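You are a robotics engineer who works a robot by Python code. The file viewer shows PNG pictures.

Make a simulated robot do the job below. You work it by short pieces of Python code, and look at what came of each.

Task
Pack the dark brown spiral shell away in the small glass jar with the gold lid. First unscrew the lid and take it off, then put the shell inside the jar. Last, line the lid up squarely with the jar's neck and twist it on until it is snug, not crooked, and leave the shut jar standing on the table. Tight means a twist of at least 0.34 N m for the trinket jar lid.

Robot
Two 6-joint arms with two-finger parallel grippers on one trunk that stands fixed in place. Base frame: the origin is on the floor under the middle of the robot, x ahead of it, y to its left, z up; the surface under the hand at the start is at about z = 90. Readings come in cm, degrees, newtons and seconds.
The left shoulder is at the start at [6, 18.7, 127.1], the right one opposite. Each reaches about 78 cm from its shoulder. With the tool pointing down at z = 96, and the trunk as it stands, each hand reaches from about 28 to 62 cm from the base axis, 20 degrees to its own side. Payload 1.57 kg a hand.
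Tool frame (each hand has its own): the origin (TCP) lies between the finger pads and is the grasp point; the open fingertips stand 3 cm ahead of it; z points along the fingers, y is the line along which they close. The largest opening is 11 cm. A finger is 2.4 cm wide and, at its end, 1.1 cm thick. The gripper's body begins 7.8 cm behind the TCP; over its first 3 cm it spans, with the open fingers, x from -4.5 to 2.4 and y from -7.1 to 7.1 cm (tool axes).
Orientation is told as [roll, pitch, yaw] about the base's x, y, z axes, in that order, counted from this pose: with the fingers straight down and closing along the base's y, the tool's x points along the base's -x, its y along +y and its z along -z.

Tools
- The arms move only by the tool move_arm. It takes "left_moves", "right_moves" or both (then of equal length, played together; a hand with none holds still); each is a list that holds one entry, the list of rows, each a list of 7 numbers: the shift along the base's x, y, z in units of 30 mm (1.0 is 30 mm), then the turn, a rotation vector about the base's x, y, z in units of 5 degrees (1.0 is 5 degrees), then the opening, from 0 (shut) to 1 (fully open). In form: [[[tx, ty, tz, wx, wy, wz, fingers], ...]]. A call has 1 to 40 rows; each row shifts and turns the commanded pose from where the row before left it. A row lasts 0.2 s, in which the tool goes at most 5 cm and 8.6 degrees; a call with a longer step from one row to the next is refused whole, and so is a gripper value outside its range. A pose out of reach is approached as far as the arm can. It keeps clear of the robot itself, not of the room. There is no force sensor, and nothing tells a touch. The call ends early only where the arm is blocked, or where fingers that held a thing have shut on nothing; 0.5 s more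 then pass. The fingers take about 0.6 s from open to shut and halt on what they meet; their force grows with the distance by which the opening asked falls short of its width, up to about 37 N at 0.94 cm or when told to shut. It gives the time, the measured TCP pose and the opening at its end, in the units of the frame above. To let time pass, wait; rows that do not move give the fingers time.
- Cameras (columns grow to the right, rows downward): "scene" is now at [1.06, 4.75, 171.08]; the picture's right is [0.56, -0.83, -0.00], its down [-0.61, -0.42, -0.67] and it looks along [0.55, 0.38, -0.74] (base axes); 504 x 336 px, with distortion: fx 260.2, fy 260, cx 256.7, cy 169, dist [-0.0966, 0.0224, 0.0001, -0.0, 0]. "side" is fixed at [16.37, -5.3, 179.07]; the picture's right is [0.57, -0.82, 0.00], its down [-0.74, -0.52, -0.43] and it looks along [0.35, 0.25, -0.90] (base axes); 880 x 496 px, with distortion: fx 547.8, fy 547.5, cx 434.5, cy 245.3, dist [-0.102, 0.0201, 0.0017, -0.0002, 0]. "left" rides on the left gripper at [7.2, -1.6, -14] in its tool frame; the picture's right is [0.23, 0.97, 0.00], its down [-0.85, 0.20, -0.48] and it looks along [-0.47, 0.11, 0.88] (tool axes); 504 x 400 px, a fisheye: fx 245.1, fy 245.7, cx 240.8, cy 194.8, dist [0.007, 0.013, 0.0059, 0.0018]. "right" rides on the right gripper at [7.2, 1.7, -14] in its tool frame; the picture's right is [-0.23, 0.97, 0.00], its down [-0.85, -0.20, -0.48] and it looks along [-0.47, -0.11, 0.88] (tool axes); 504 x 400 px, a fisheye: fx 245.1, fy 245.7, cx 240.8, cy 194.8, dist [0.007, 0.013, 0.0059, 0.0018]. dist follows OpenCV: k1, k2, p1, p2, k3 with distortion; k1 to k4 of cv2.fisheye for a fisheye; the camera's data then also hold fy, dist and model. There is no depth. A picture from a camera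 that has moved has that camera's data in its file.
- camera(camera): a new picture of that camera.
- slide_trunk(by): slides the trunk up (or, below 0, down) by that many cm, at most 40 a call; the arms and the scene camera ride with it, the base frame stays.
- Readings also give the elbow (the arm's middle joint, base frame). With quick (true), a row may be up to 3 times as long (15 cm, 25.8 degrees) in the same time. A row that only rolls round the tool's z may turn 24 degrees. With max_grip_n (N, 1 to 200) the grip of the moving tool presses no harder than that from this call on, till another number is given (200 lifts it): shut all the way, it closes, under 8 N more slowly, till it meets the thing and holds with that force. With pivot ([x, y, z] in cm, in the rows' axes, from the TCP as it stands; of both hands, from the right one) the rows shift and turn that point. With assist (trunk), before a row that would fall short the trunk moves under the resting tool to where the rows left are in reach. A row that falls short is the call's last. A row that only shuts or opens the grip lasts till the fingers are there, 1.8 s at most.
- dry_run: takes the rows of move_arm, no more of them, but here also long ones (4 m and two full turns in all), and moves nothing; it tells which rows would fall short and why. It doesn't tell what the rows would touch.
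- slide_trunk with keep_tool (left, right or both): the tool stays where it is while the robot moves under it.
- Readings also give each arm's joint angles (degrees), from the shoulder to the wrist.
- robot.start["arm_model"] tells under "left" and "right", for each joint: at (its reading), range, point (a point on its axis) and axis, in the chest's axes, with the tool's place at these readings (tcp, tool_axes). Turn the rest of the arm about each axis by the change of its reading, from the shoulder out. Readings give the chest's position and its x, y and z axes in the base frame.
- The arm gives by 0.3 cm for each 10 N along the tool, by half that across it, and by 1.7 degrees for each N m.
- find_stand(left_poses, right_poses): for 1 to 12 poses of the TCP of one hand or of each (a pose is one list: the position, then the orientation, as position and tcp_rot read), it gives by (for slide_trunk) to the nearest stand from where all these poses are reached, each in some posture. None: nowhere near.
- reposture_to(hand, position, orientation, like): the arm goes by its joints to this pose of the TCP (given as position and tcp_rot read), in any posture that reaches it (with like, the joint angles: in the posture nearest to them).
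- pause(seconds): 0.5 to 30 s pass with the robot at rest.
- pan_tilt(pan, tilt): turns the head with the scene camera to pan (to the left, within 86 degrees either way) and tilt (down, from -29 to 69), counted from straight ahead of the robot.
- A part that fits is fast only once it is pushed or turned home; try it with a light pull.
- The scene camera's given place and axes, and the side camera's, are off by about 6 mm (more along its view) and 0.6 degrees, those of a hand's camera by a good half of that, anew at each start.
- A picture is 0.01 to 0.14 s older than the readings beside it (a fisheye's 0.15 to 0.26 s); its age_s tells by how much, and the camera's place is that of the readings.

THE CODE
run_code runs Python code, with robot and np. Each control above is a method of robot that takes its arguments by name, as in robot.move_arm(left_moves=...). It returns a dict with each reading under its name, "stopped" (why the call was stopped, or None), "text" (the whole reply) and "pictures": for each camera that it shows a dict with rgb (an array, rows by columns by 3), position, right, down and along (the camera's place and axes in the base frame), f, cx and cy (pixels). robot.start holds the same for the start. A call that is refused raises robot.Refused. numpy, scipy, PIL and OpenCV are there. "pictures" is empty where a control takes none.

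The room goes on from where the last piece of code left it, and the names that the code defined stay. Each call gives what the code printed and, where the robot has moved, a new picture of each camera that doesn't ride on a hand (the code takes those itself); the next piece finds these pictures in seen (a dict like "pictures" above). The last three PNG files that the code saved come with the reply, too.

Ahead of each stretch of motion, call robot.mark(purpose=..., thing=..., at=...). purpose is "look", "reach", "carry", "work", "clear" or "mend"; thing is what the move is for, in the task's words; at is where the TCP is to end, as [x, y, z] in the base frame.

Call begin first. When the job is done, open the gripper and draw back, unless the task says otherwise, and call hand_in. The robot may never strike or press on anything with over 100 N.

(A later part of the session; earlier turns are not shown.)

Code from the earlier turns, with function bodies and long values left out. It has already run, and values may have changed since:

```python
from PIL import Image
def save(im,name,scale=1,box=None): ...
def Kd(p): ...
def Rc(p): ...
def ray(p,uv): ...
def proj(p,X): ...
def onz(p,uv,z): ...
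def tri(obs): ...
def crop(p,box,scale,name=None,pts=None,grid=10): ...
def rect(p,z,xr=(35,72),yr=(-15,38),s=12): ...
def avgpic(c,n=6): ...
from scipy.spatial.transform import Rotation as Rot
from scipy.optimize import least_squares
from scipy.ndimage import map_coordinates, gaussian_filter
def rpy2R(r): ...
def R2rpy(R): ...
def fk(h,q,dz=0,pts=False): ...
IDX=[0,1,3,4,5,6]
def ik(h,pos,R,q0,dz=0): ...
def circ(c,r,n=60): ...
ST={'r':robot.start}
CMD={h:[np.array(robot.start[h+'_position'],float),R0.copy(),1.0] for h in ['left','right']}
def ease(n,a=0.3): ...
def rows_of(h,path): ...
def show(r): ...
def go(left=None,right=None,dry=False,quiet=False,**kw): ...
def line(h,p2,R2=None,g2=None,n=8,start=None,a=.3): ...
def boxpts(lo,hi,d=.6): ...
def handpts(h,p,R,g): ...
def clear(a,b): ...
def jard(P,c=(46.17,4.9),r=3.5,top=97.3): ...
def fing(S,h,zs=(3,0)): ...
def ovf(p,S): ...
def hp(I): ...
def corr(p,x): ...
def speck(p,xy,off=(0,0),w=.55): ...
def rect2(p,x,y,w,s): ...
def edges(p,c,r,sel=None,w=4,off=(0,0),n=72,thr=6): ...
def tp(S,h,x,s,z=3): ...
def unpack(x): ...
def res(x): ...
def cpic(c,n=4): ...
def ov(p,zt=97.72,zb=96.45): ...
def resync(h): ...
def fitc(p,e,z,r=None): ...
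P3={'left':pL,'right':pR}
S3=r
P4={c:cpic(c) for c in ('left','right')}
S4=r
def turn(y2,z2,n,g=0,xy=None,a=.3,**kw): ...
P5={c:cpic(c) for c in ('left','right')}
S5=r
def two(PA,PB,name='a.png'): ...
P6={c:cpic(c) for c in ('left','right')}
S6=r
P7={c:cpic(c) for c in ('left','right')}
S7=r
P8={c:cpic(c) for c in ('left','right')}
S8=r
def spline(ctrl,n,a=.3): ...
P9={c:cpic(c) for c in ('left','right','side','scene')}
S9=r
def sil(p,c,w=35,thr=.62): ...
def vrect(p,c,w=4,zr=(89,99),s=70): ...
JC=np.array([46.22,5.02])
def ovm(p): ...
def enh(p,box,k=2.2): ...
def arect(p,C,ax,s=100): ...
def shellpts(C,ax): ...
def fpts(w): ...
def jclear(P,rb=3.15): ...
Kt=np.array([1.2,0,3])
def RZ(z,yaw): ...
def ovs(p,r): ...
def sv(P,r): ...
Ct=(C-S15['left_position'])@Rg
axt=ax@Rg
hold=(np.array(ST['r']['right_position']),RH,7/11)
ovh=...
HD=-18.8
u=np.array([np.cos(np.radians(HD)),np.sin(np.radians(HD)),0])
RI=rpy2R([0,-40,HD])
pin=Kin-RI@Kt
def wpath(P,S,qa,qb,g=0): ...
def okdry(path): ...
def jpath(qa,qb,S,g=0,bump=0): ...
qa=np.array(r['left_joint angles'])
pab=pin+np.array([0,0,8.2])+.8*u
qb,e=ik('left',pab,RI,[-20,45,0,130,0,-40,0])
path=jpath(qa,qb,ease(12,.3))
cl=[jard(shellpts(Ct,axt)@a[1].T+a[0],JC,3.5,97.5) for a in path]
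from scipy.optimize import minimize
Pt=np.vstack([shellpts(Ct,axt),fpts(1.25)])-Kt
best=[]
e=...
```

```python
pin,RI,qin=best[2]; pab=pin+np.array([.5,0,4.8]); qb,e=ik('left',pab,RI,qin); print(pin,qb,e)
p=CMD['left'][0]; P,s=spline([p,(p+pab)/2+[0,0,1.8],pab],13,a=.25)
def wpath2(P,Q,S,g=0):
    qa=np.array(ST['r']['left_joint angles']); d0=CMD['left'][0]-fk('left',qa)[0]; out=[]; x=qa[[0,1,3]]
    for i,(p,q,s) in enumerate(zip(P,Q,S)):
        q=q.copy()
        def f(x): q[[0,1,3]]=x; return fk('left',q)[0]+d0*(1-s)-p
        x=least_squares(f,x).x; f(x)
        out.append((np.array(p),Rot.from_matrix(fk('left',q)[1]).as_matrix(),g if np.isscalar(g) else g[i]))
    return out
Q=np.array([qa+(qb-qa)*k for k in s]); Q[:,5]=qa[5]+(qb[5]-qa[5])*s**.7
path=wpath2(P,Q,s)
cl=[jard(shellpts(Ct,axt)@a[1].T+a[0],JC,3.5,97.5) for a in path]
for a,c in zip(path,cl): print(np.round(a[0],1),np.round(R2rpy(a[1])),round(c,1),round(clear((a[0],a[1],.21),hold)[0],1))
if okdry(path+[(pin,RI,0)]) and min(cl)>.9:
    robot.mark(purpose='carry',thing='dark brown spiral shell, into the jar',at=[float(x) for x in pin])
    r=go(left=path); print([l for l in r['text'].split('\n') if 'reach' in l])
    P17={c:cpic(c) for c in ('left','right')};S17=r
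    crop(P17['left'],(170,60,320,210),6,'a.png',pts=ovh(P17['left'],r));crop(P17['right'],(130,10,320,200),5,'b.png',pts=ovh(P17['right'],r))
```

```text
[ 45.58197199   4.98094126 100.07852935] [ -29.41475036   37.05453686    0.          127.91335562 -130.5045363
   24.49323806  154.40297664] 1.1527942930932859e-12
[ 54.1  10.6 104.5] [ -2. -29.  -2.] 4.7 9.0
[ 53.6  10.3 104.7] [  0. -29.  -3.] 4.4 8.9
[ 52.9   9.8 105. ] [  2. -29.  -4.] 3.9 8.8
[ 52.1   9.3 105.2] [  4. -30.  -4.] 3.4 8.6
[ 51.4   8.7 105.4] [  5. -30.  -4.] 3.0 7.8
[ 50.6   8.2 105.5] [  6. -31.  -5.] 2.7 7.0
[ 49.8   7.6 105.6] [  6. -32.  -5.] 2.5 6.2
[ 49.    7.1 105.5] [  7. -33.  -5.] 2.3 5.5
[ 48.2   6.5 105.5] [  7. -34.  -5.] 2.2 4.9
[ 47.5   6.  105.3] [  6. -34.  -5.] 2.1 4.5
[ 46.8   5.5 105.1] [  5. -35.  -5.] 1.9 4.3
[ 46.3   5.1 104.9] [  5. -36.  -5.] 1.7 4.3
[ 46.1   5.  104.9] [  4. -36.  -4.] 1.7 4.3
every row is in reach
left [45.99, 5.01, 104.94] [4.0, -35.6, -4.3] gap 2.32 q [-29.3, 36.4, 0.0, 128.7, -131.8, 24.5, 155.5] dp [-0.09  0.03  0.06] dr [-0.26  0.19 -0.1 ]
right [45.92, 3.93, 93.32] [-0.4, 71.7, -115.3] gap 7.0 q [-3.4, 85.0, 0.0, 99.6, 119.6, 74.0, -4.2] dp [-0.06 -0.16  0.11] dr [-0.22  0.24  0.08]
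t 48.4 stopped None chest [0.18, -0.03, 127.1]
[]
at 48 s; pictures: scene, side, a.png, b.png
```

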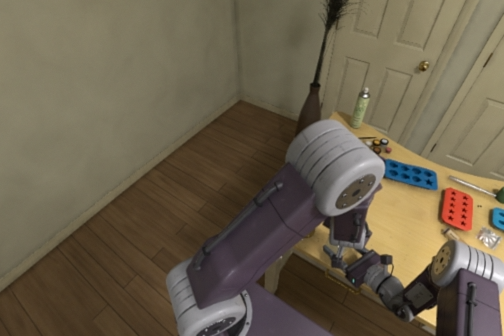

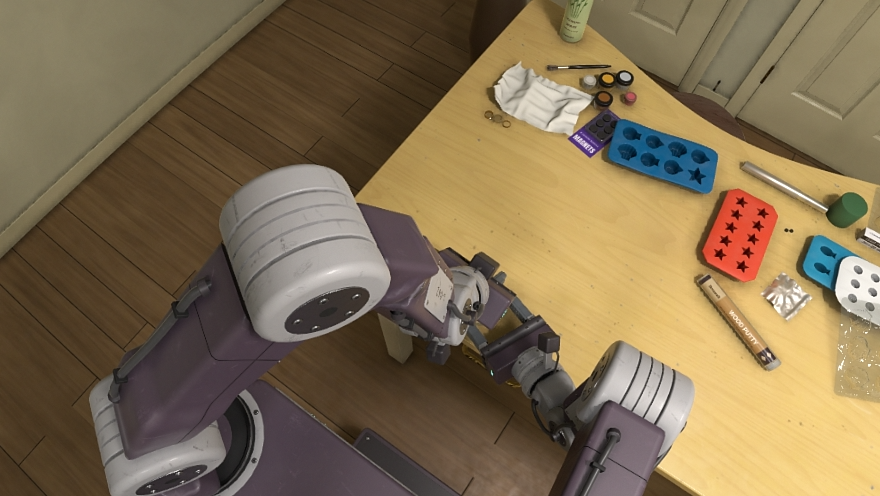

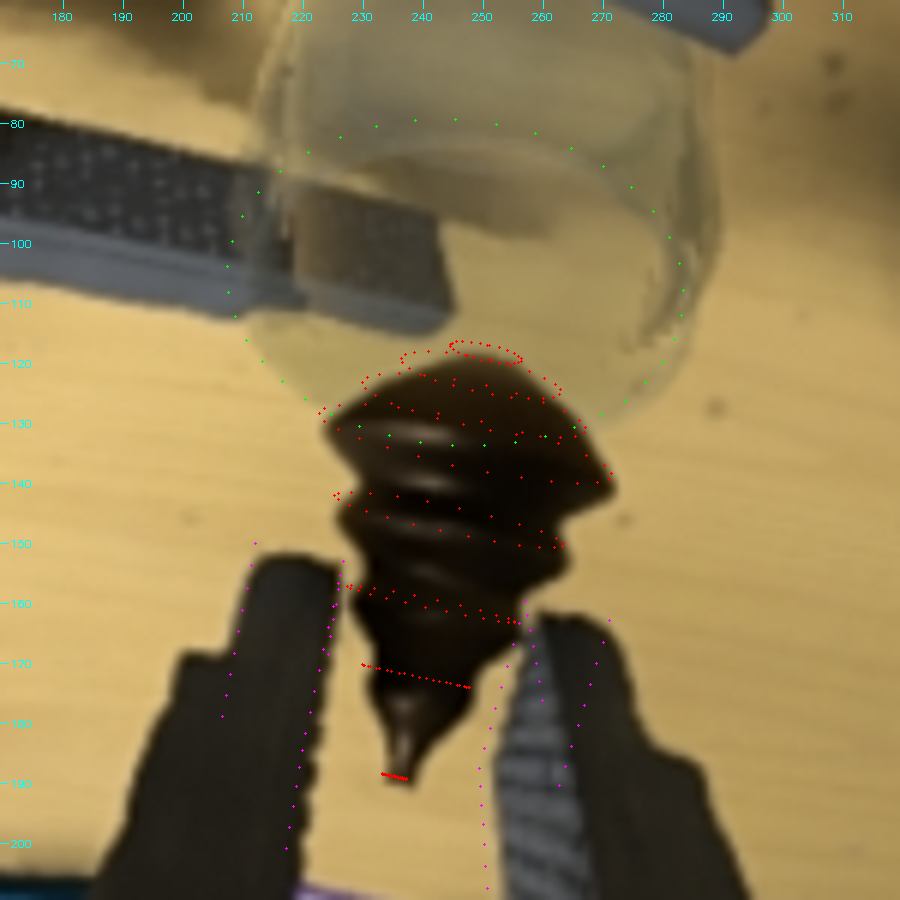

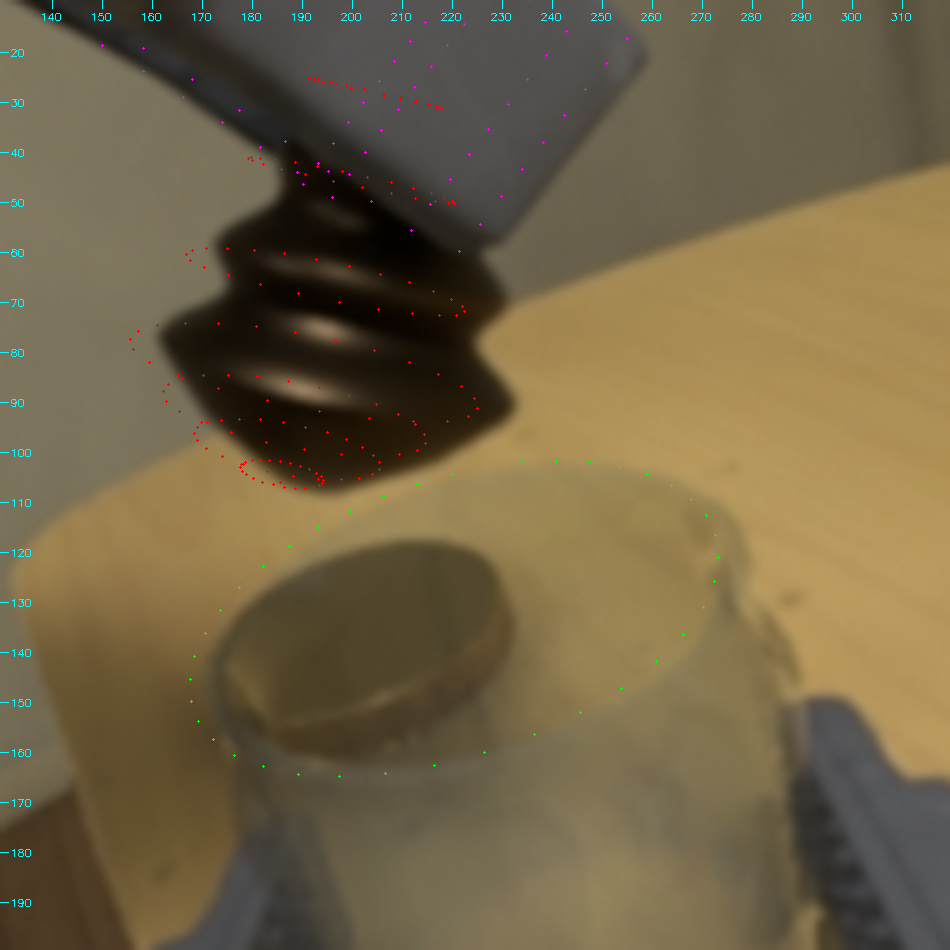

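```python
P,s=spline([CMD['left'][0],pin+[.55,0,1.6],pin+[.05,0,-.1]],9,a=.4)
r=go(left=[(x,RI,0) for x in P]); print([l for l in r['text'].split('\n') if 'reach' in l])
P18={c:cpic(c) for c in ('left','right')};S18=r
crop(P18['left'],(170,70,320,220),6,'a.png');crop(P18['right'],(130,60,320,250),5,'b.png');
```

```text
left [45.54, 4.99, 100.09] [4.0, -35.7, -4.3] gap 2.32 q [-29.7, 46.3, 0.0, 127.7, -142.7, 31.1, 168.3] dp [-0.09  0.01  0.11] dr [-0.27  0.09 -0.1 ]
right [45.92, 3.92, 93.32] [-0.4, 71.7, -115.3] gap 7.0 q [-3.4, 85.0, 0.0, 99.7, 119.6, 74.0, -4.2] dp [-0.06 -0.17  0.11] dr [-0.22  0.24  0.08]
t 50.5 stopped None chest [0.19, -0.04, 127.1]
[]
at 51 s; pictures: scene, side, a.png, b.png
```

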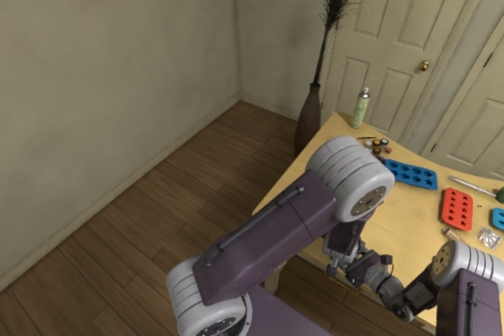

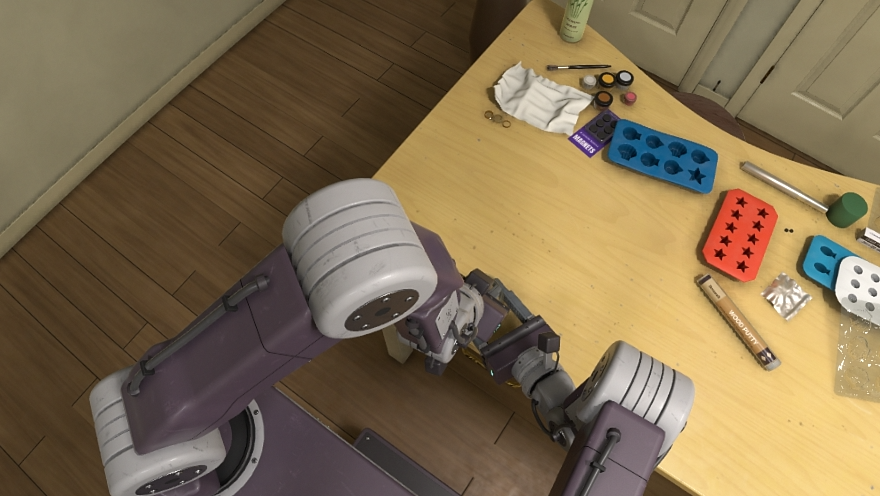

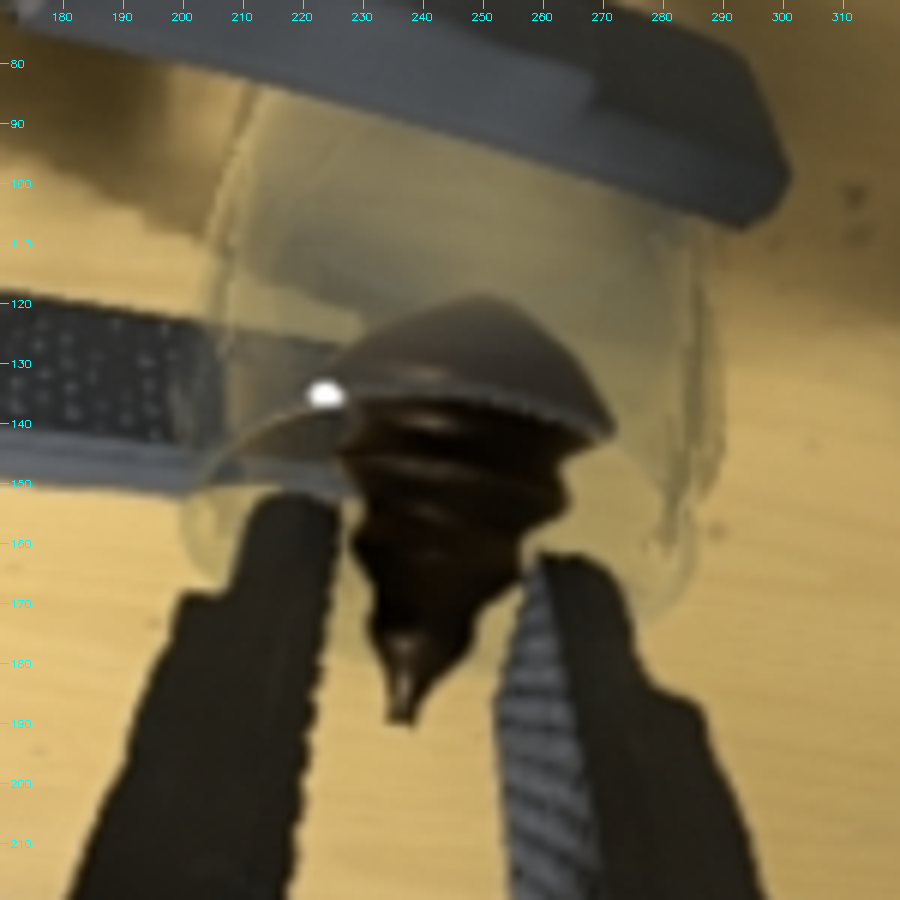

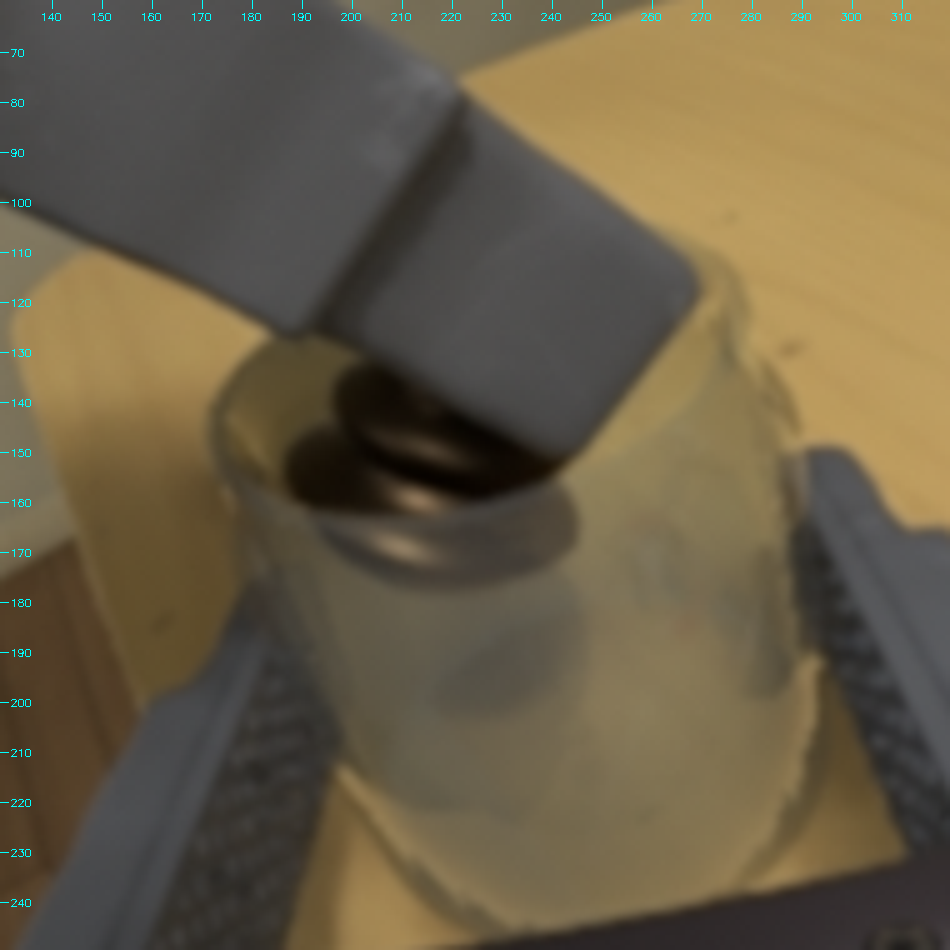

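```python
p=CMD['left'][0]
robot.mark(purpose='clear',thing='dark brown spiral shell',at=[float(x) for x in p])
r=go(left=[(p,RI,2.75/11)])
P19={c:cpic(c) for c in ('left','right')};S19=r
Image.fromarray(np.hstack([crop(P19['left'],(150,30,340,220),4),crop(P19['right'],(130,70,320,260),4)])).save('a.png')
LC=np.array([47.12,17.05]); RL2=rpy2R([0,0,149]); hov=np.array([*LC,96.5])
qa=np.array(r['left_joint angles']); qb,e=ik('left',hov,RL2,[0,55,0,93,0,30,150]); print(qb)
P,s=spline([p,p+[-.3,.2,3.2],[46,10,105],[47,17,104],hov],26,a=.22)
Q=np.array([qa+(qb-qa)*k for k in s]); Q[:,5]-=11*np.sin(np.pi*s)
gs=np.interp(s,[0,.15,.8,1],[2.75,2.75,8.8,8.8])/11
path=wpath2(P,Q,s,gs)
for a in path: print(np.round(a[0],1),np.round(R2rpy(a[1])),round(jard(handpts('left',*a),JC,3.5,97.5),1),round(jclear(fpts(a[2]*5.5)@a[1].T+a[0]-[*JC,0]),1),round(clear(a,hold)[0],1))
go(left=path,dry=True)
```

```text
left [45.5, 4.99, 100.11] [4.0, -35.6, -4.3] gap 2.74 q [-29.7, 46.2, 0.0, 127.7, -142.6, 31.0, 168.2] dp [-0.13  0.01  0.13] dr [-0.26  0.19 -0.1 ]
right [45.92, 3.92, 93.32] [-0.4, 71.7, -115.3] gap 7.0 q [-3.4, 85.0, 0.0, 99.7, 119.6, 74.0, -4.2] dp [-0.06 -0.17  0.11] dr [-0.22  0.24  0.08]
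t 51.1 stopped None chest [0.19, -0.04, 127.1]
[-2.40683581e+00  5.53233123e+01  0.00000000e+00  9.38190272e+01
  1.81766949e-02  3.08547012e+01  1.51413306e+02]
[ 45.6   5.  100.1] [  4. -36.  -4.] 0.0 0.2 2.0
[ 45.6   5.  100.5] [  3. -36.  -1.] 0.0 0.3 2.0
[ 45.5   5.1 101.1] [  2. -36.   3.] 0.4 0.6 2.1
[ 45.5   5.3 101.8] [ -0. -35.   8.] 1.2 1.2 2.3
[ 45.5   5.7 102.6] [ -3. -35.  15.] 1.9 1.9 2.6
[ 45.5   6.3 103.3] [ -6. -34.  23.] 2.5 2.6 3.5
[ 45.6   7.1 103.9] [ -9. -32.  30.] 3.0 3.1 4.8
[ 45.7   8.  104.2] [-11. -30.  38.] 3.4 3.6 6.3
[ 45.8   8.9 104.5] [-13. -28.  46.] 3.9 4.1 7.6
[ 46.    9.8 104.6] [-15. -26.  54.] 4.3 4.6 7.8
[ 46.1  10.8 104.7] [-17. -23.  61.] 4.8 5.0 7.9
[ 46.2  11.7 104.7] [-18. -21.  69.] 5.3 5.6 8.1
[ 46.4  12.7 104.6] [-18. -18.  76.] 5.7 6.0 8.2
[ 46.5  13.6 104.5] [-19. -16.  83.] 6.1 6.4 8.3
[ 46.6  14.5 104.2] [-19. -13.  90.] 6.4 6.7 8.2
[ 46.8  15.2 103.6] [-18. -11.  97.] 6.5 6.8 7.9
[ 46.8  15.8 102.9] [-17.  -9. 103.] 6.4 6.7 7.4
[ 46.9  16.2 102. ] [-16.  -7. 110.] 6.1 6.4 6.7
[ 47.   16.5 101.1] [-14.  -5. 116.] 5.5 -8.9 5.9
[ 47.   16.7 100.2] [-12.  -4. 123.] 4.8 -8.5 5.2
[47.1 16.9 99.3] [ -9.  -2. 129.] 4.1 -14.3 4.5
[47.1 17.  98.4] [ -7.  -1. 136.] 3.5 -14.5 4.0
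[47.1 17.  97.6] [ -4.  -1. 141.] 3.1 -14.6 3.7
[47.1 17.  97. ] [ -2.  -0. 145.] 2.9 -14.6 3.5
[47.1 17.  96.6] [ -0.  -0. 148.] 2.7 -15.1 3.5
[47.1 17.  96.5] [  0.  -0. 149.] 2.7 -15.1 3.5
left_moves 26 max step 0.950284802343629 7.4936886831363845
every row is in reach
at 51 s; pictures: scene, side, a.png
```

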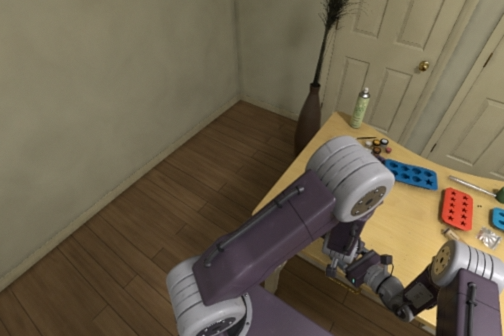

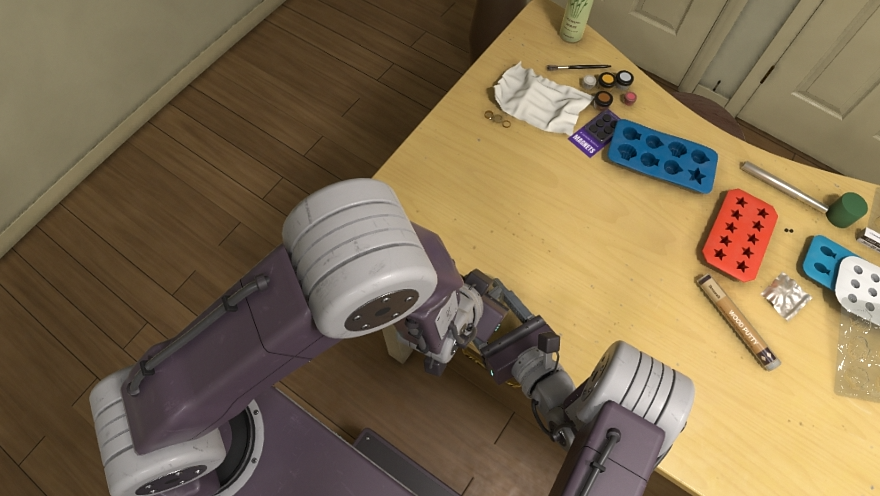

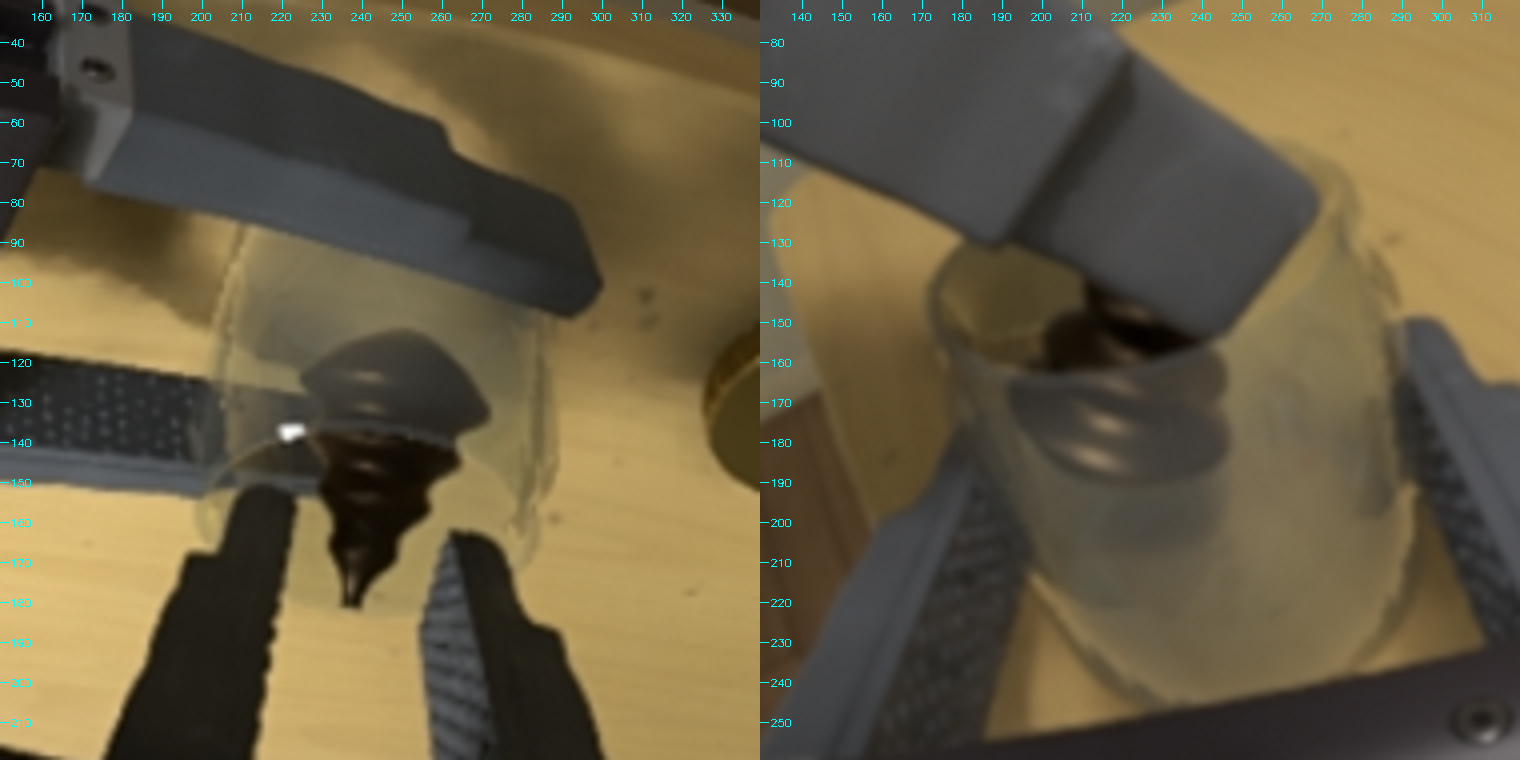

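```python
robot.mark(purpose='reach',thing='gold lid',at=[float(LC[0]),float(LC[1]),93.2])
r=go(left=path,max_grip_n=200); print([l for l in r['text'].split('\n') if 'reach' in l])
P20={c:cpic(c) for c in ('left','right','side')};S20=r
pL=P20['left']
print('lid now',fitc(pL,edges(pL,(*LC,91.15),3.47,'far'),91.15))
print('lid when held',fitc(P9['left'],edges(P9['left'],(*LC,91.25),3.47,'far'),91.25),S9['left_position'])
save(pL['rgb'],'a.png',2);crop(P20['right'],(130,70,320,260),5,'b.png');
```

```text
left [46.99, 16.9, 96.49] [-0.6, -0.3, 148.9] gap 8.85 q [-2.8, 54.5, 0.0, 95.3, -1.2, 29.9, 152.6] dp [-0.13 -0.15 -0.01] dr [ 0.67 -0.05 -0.1 ]
right [45.93, 3.96, 93.32] [-0.2, 71.7, -115.3] gap 7.0 q [-3.4, 85.0, 0.0, 99.8, 119.6, 74.1, -4.4] dp [-0.05 -0.13  0.11] dr [-0.25  0.18 -0.11]
t 56.6 stopped None chest [0.14, -0.02, 127.15]
[]
lid now (array([47.308, 16.994,  3.473]), np.float64(0.113), 47)
lid when held (array([46.977, 17.029,  3.456]), np.float64(0.074), 44) [47.05, 16.97, 93.27]
at 57 s; pictures: scene, side, a.png, b.png
```

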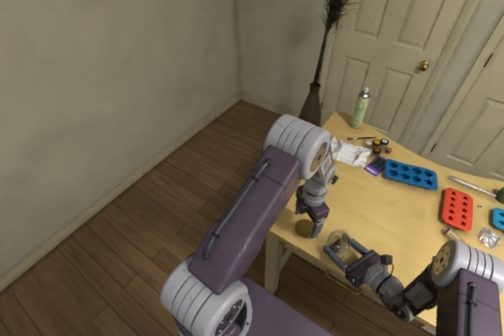

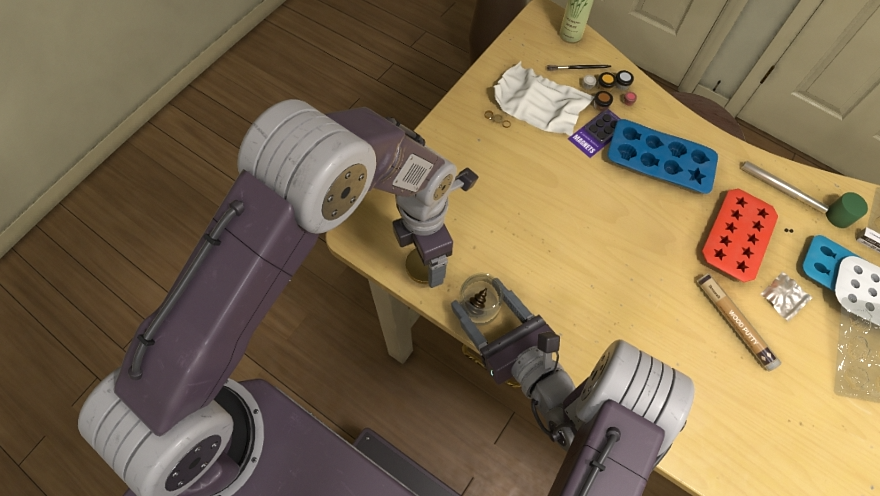

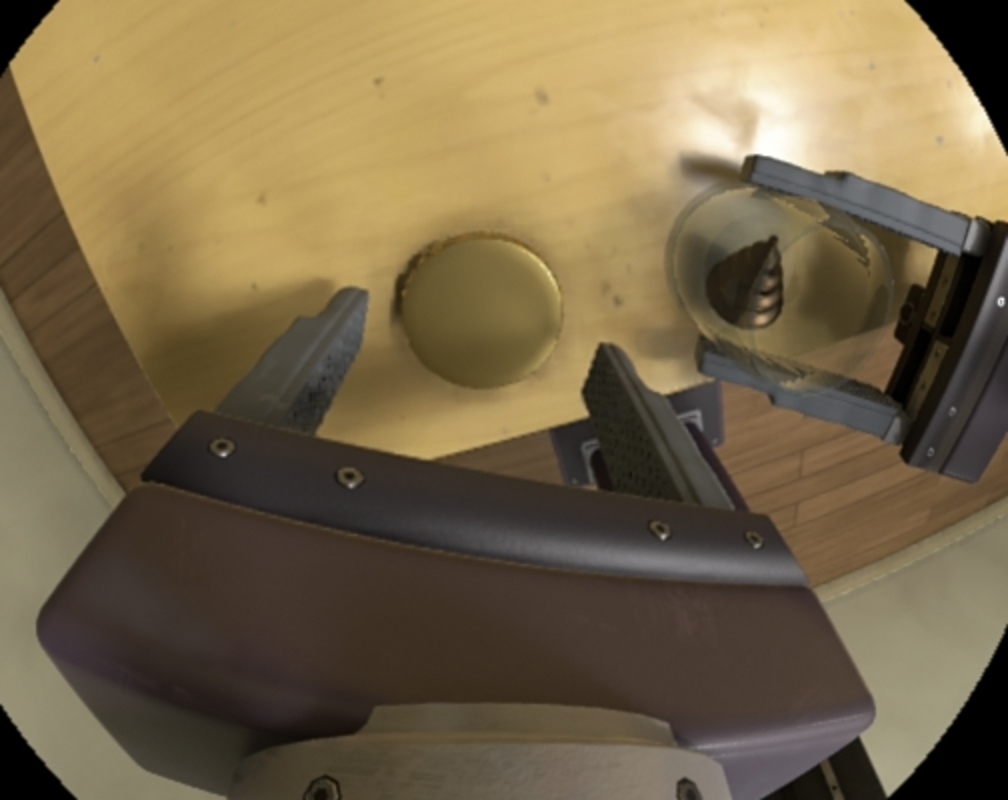

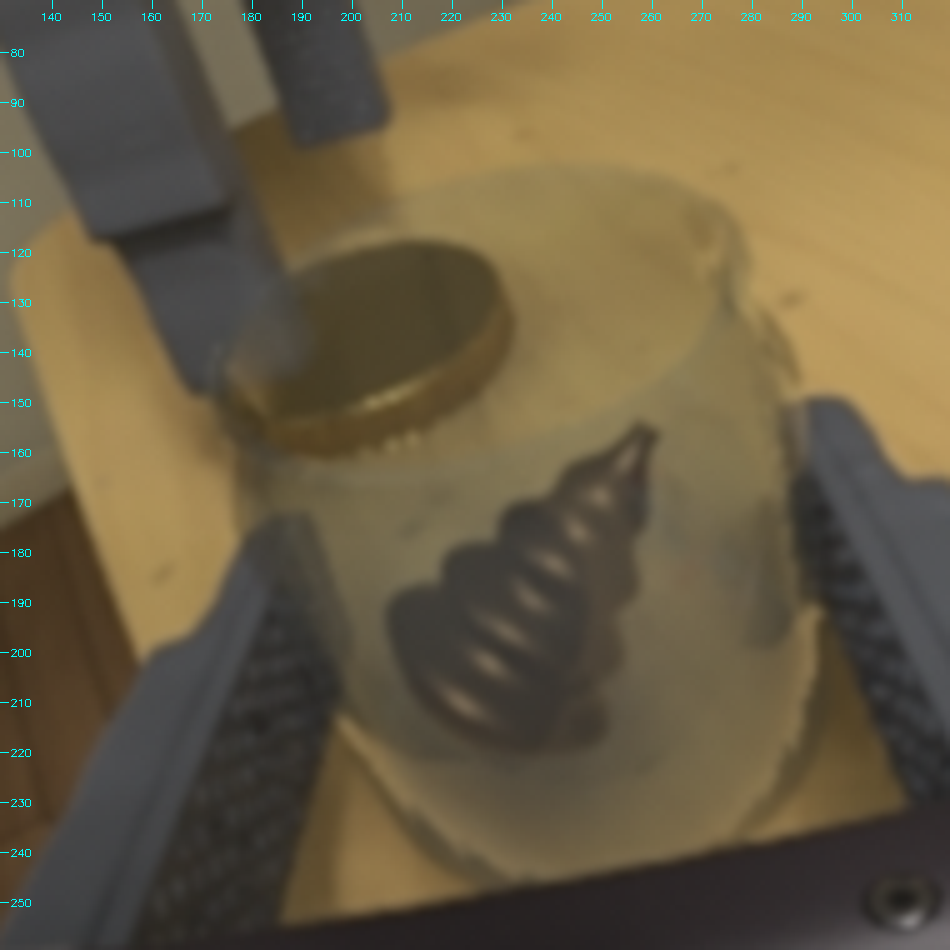

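```python
print('shell tip',tri([(P20['right'],(259.5,155)),(P20['left'],(386.5,118.5))]))
Rfix=Rot.from_rotvec([-.4,0,0],degrees=True).as_matrix()
r=go(left=line('left',[47.25,17.14,93.15],Rfix@RL2,g2=8.2/11,n=6))
P21={c:cpic(c) for c in ('left','right')};S21=r
def toolcam(p,S):
    R=rpy2R(S['left_tcp_rot']); q=dict(p); q['position']=(p['position']-S['left_position'])@R
    q['right'],q['down'],q['along']=(R.T@Rc(p)).T; return q
tc=[toolcam(P['left'],S) for P,S in ((P3,S3),(P4,S4),(P5,S5),(P6,S6),(P7,S7),(P8,S8),(P9,S9),(P20,S20),(P21,S21))]
TC=dict(tc[0])
for k in ('position','right','down','along'): TC[k]=np.mean([t[k] for t in tc],0)
def lidt(P,z=2.0):
    q=dict(TC);q['rgb']=P['left']['rgb']; e=edges(q,(0,0,z),3.47,'far',w=5); X=onz(q,e,z); e=e[X[:,0]<-1.5]
    return fitc(q,e,z,3.47)
for P in (P4,P5,P7,P9,P21): print(lidt(P))
ref=[((255,0,0),proj(TC,circ((0,0,2.0),3.47)))]
Image.fromarray(np.hstack([crop(P['left'],(170,110,310,230),6,pts=ref) for P in (P9,P21)])).save('a.png')
```

```text
shell tip (array([48.30144926,  5.09480011, 94.1311271 ]), [array([-0.9,  0.1]), array([ 0.2, -0.8])])
left [47.42, 17.06, 93.21] [0.0, 0.3, 148.8] gap 8.24 q [-2.2, 60.2, 0.0, 92.6, 0.2, 26.9, 150.8] dp [ 0.17 -0.08  0.06] dr [ 0.25 -0.26 -0.2 ]
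right [45.92, 3.96, 93.32] [-0.2, 71.7, -115.3] gap 7.0 q [-3.4, 85.0, 0.0, 99.8, 119.6, 74.1, -4.4] dp [-0.06 -0.13  0.11] dr [-0.25  0.18 -0.11]
t 58.3 stopped None chest [0.14, -0.02, 127.15]
(array([ 0.044, -0.02 ,  3.5  ]), np.float64(0.065), 25)
(array([0.044, 0.004, 3.5  ]), np.float64(0.015), 25)
(array([ 0.055, -0.024,  3.5  ]), np.float64(0.029), 23)
(array([ 0.037, -0.011,  3.5  ]), np.float64(0.091), 25)
(array([0.029, 0.132, 3.5  ]), np.float64(0.11), 24)
at 58 s; pictures: scene, side, a.png
```

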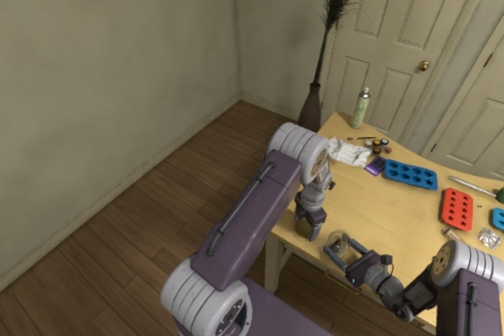

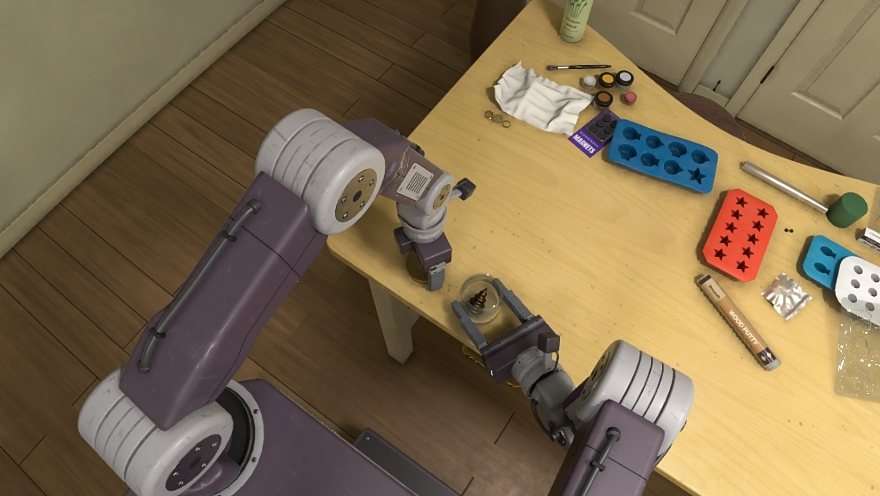

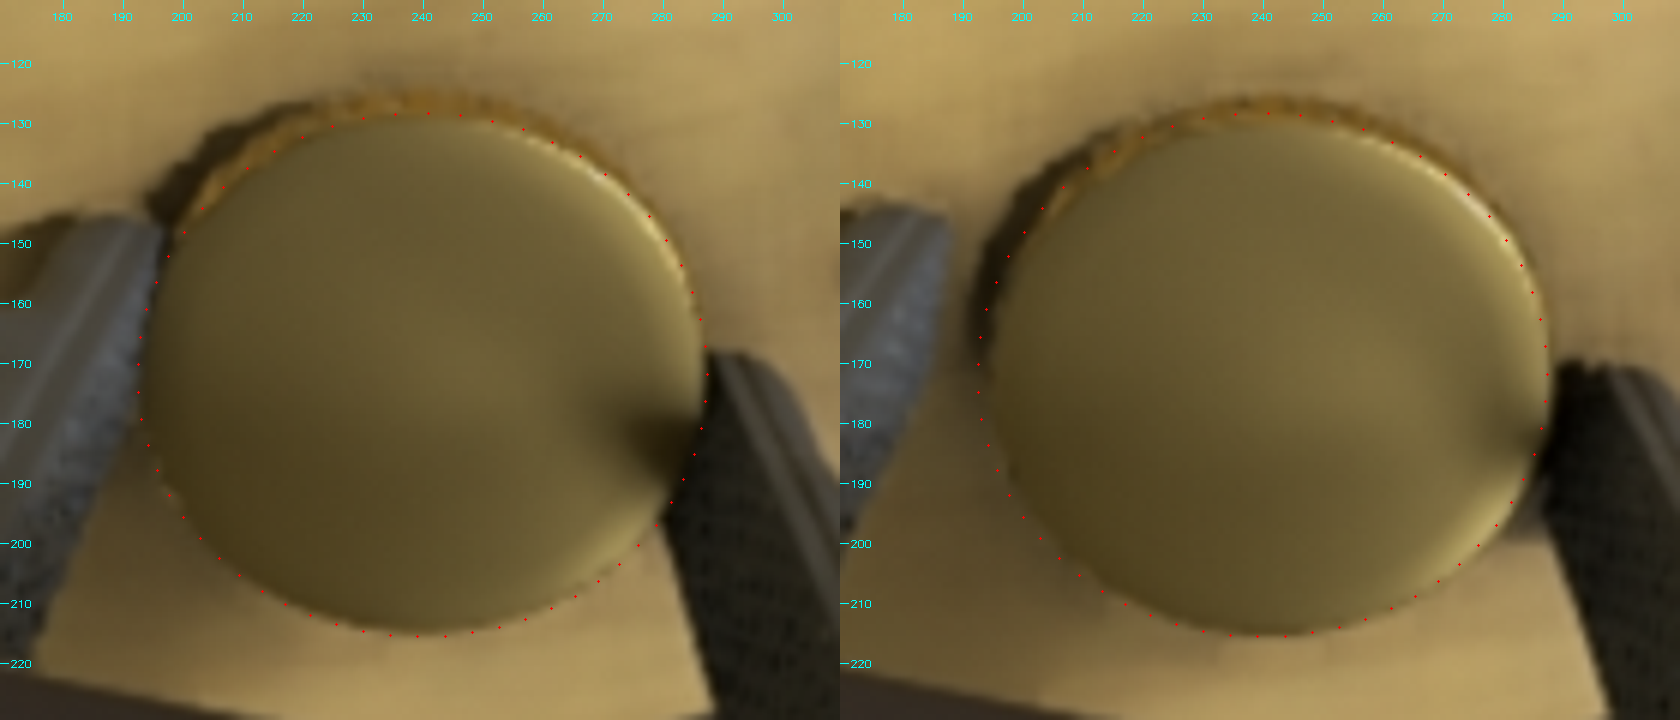

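```python
p,R,g=CMD['left']
r=go(left=[(p,R,0)],max_grip_n=14)
above=np.array([46.2,5.08,101.7])
P,s=spline([p,p+[0,0,4],[p[0],p[1]-.5,104],[above[0],above[1]+1,104.6],above+[0,0,1.3],above],18,a=.4)
w=Rot.from_matrix(RL2@R.T).as_rotvec()
path=[(x,Rot.from_rotvec(w*k).as_matrix()@R,0) for x,k in zip(P,s)]
print([round(jard(circ(x-[0,0,3.2],3.5),JC,3.5,97.5),1) for x in P])
robot.mark(purpose='carry',thing="gold lid, onto the jar's neck",at=[46.2,5.04,100.05])
r=go(left=path)
P22={c:cpic(c) for c in ('left','right','side')};S22=r
print(lidt(P22))
two(P8,P22)
```

```text
left [47.44, 17.03, 93.21] [-0.1, 0.0, 148.8] gap 6.92 q [-2.3, 60.2, 0.0, 92.3, -0.1, 27.2, 151.2] dp [ 0.19 -0.11  0.06] dr [ 0.49 -0.05 -0.2 ]
right [45.92, 3.96, 93.32] [-0.2, 71.7, -115.2] gap 7.0 q [-3.4, 85.0, 0.0, 99.8, 119.6, 74.1, -4.4] dp [-0.06 -0.13  0.11] dr [-0.25  0.18 -0.01]
t 60.7 stopped None chest [0.13, -0.02, 127.15]
[np.float64(5.2), np.float64(5.2), np.float64(5.2), np.float64(5.1), np.float64(5.1), np.float64(5.0), np.float64(4.9), np.float64(4.5), np.float64(3.9), np.float64(3.5), np.float64(3.6), np.float64(3.7), np.float64(3.7), np.float64(3.5), np.float64(2.7), np.float64(1.8), np.float64(1.2), np.float64(1.0)]
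left [46.13, 5.2, 101.67] [-0.3, -0.2, 148.8] gap 6.92 q [-19.1, 48.8, 0.0, 91.9, -0.7, 39.3, 168.5] dp [-0.07  0.12 -0.03] dr [ 0.36  0.02 -0.2 ]
right [45.92, 3.93, 93.32] [-0.5, 71.8, -115.3] gap 7.0 q [-3.4, 85.0, 0.0, 99.7, 119.6, 74.1, -4.3] dp [-0.06 -0.16  0.11] dr [-0.12  0.23  0.18]
t 64.8 stopped None chest [0.12, -0.07, 127.15]
(array([ 0.071, -0.033,  3.5  ]), np.float64(0.155), 21)
at 65 s; pictures: scene, side, a.png
```

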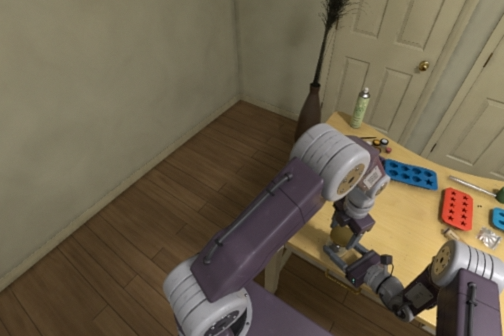

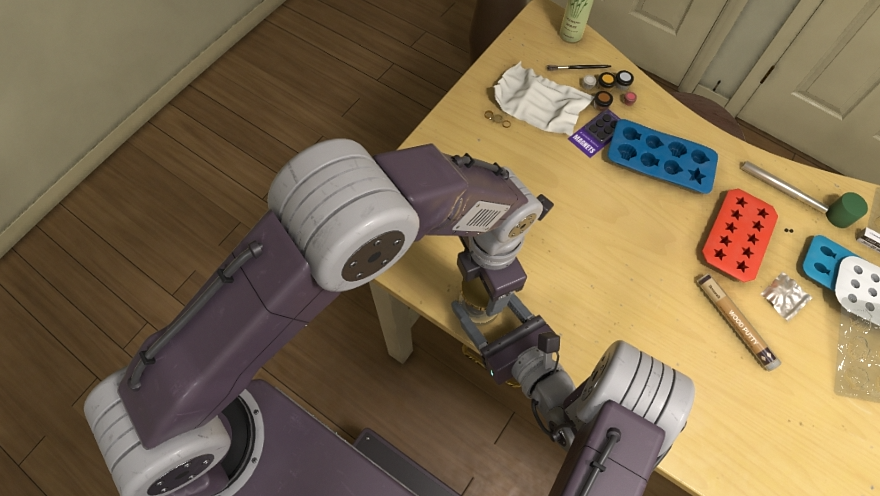

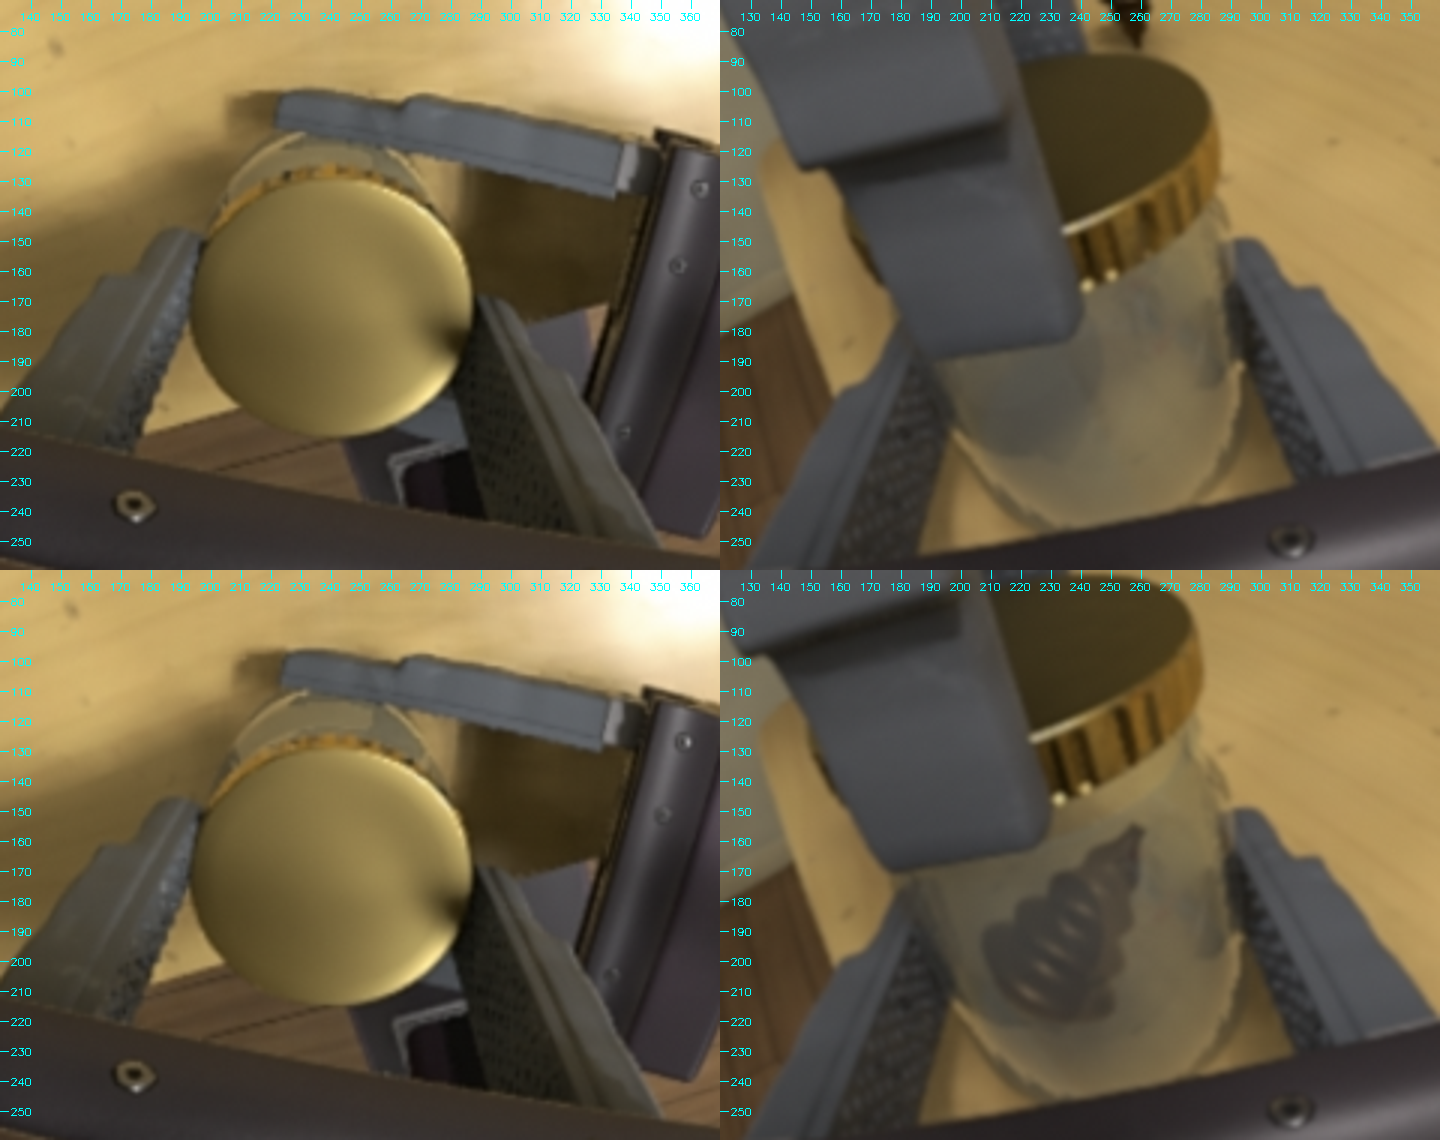

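```python
RCAM=dict(P7['right'])
def lidr(P,c0,z=None,right_only=True):
    q=dict(RCAM);q['rgb']=P['right']['rgb']; e=edges(q,c0,3.42,'far',w=5,n=144)
    if right_only: e=e[e[:,0]>243]
    return q,e
def feat(P,uv,z): return onz(RCAM,uv,z)
def spot(P,uv):
    g=gaussian_filter(P['right']['rgb'].mean(2),.7);u,v=uv; s=g[v-3:v+4,u-3:u+4]; w=np.clip(s-(s.max()-18),0,None)
    Y,X=np.mgrid[v-3:v+4,u-3:u+4]; return np.array([(X*w).sum(),(Y*w).sum()])/w.sum()
for P,S,uv in ((P7,S7,(243,171)),(P8,S8,(242,165)),(P22,S22,(233,146))):
    print(S['left_position'],np.round(onz(RCAM,spot(P,uv),S['left_position'][2]-3.1),2))
L=[]
for P,S in ((P7,S7),(P22,S22)):
    z=S['left_position'][2]-2.0; q=dict(RCAM);q['rgb']=P['right']['rgb']
    L.append(crop(q,(140,55,300,200),5,pts=[((255,0,0),proj(q,circ((46.42,4.95,z),3.47))),((0,255,0),proj(q,circ((46.42,4.95,z-1.15),3.47)))]))
Image.fromarray(np.hstack(L)).save('a.png')
```

```text
[46.24, 5.03, 100.09] [45.6   1.4  96.99]
[46.16, 4.94, 100.6] [45.58  1.21 97.5 ]
[46.13, 5.2, 101.67] [45.47  1.35 98.57]
at 65 s; pictures: a.png
```

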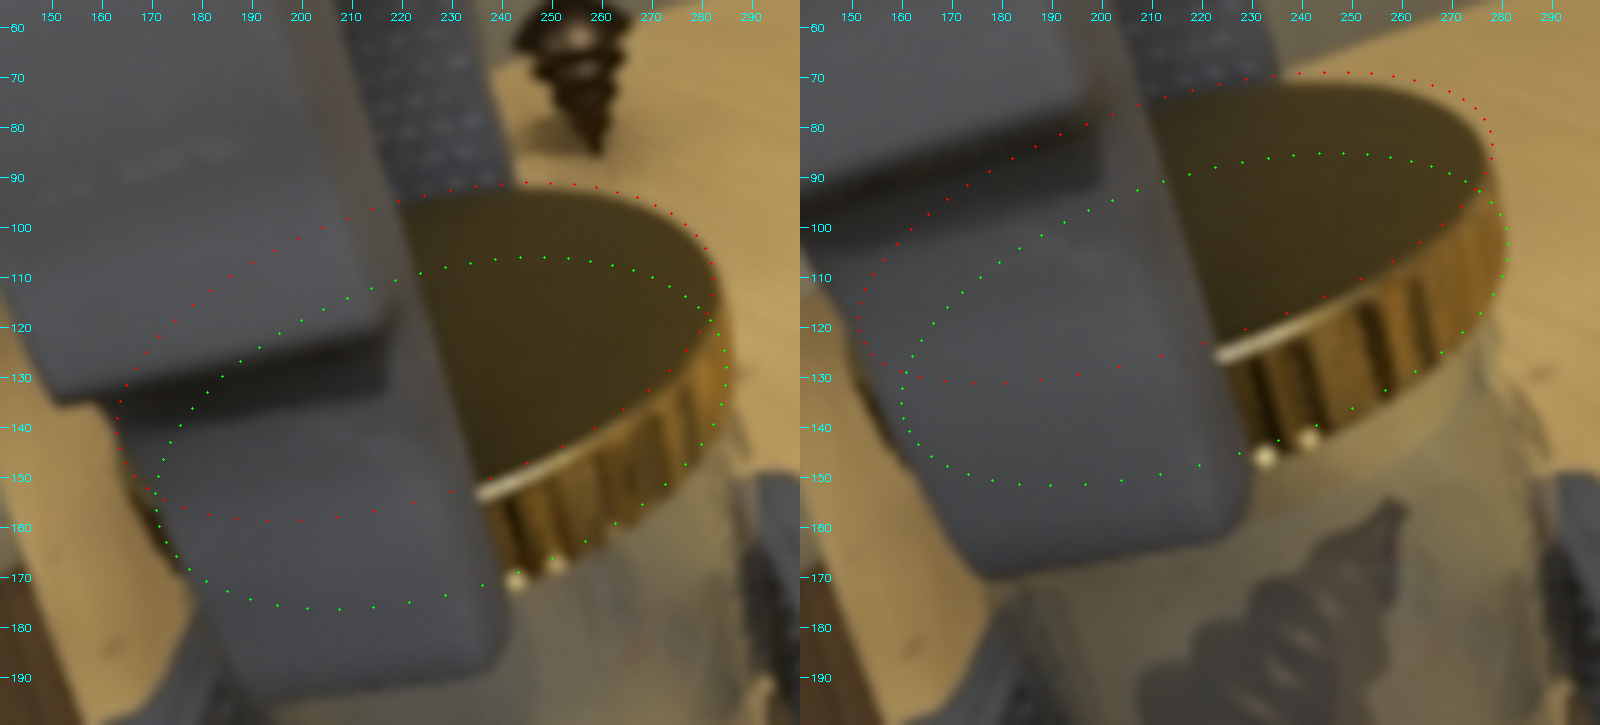

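```python
r=go(left=line('left',[46.2,5.0,100.5],n=5))
d=np.array([46.23,5.03])-np.array(r['left_position'][:2]); print('off',d)
P23={c:cpic(c) for c in ('left','right')};S23=r
if np.linalg.norm(d)<.16:
    r=go(left=line('left',[*(CMD['left'][0][:2]+d*.7),99.93],n=4))
P24={c:cpic(c) for c in ('left','right')};S24=r
def cmp(*PS,z=98.05):
    L=[]
    for P in PS:
        q=dict(RCAM);q['rgb']=P['right']['rgb']
        L.append(crop(q,(150,80,300,205),5,pts=[((255,0,0),proj(q,circ((46.42,4.95,z),3.47))),((0,255,0),proj(q,circ((46.42,4.95,z-1.2),3.47)))]))
    Image.fromarray(np.hstack(L)).save('a.png')
cmp(P7,P24)
```

```text
left [46.09, 5.05, 100.62] [-0.4, -0.1, 148.8] gap 6.92 q [-19.3, 50.4, 0.0, 91.7, -0.8, 37.9, 168.8] dp [-0.11  0.05  0.12] dr [ 0.39 -0.12 -0.2 ]
right [45.92, 3.93, 93.32] [-0.5, 71.8, -115.3] gap 7.0 q [-3.4, 85.0, 0.0, 99.7, 119.6, 74.1, -4.3] dp [-0.06 -0.16  0.11] dr [-0.12  0.23  0.18]
t 66.2 stopped None chest [0.11, -0.06, 127.15]
off [ 0.14 -0.02]
left [46.19, 5.07, 100.19] [-0.3, -0.3, 149.0] gap 6.92 q [-19.1, 51.3, 0.0, 90.9, -0.6, 37.8, 168.4] dp [-0.11  0.08  0.26] dr [ 0.41  0.1  -0.  ]
right [45.92, 3.92, 93.33] [-0.4, 71.7, -115.3] gap 7.0 q [-3.4, 85.0, 0.0, 99.7, 119.6, 74.0, -4.3] dp [-0.06 -0.17  0.12] dr [-0.22  0.24  0.08]
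t 67.1 stopped None chest [0.1, -0.06, 127.16]
at 67 s; pictures: scene, side, a.png
```

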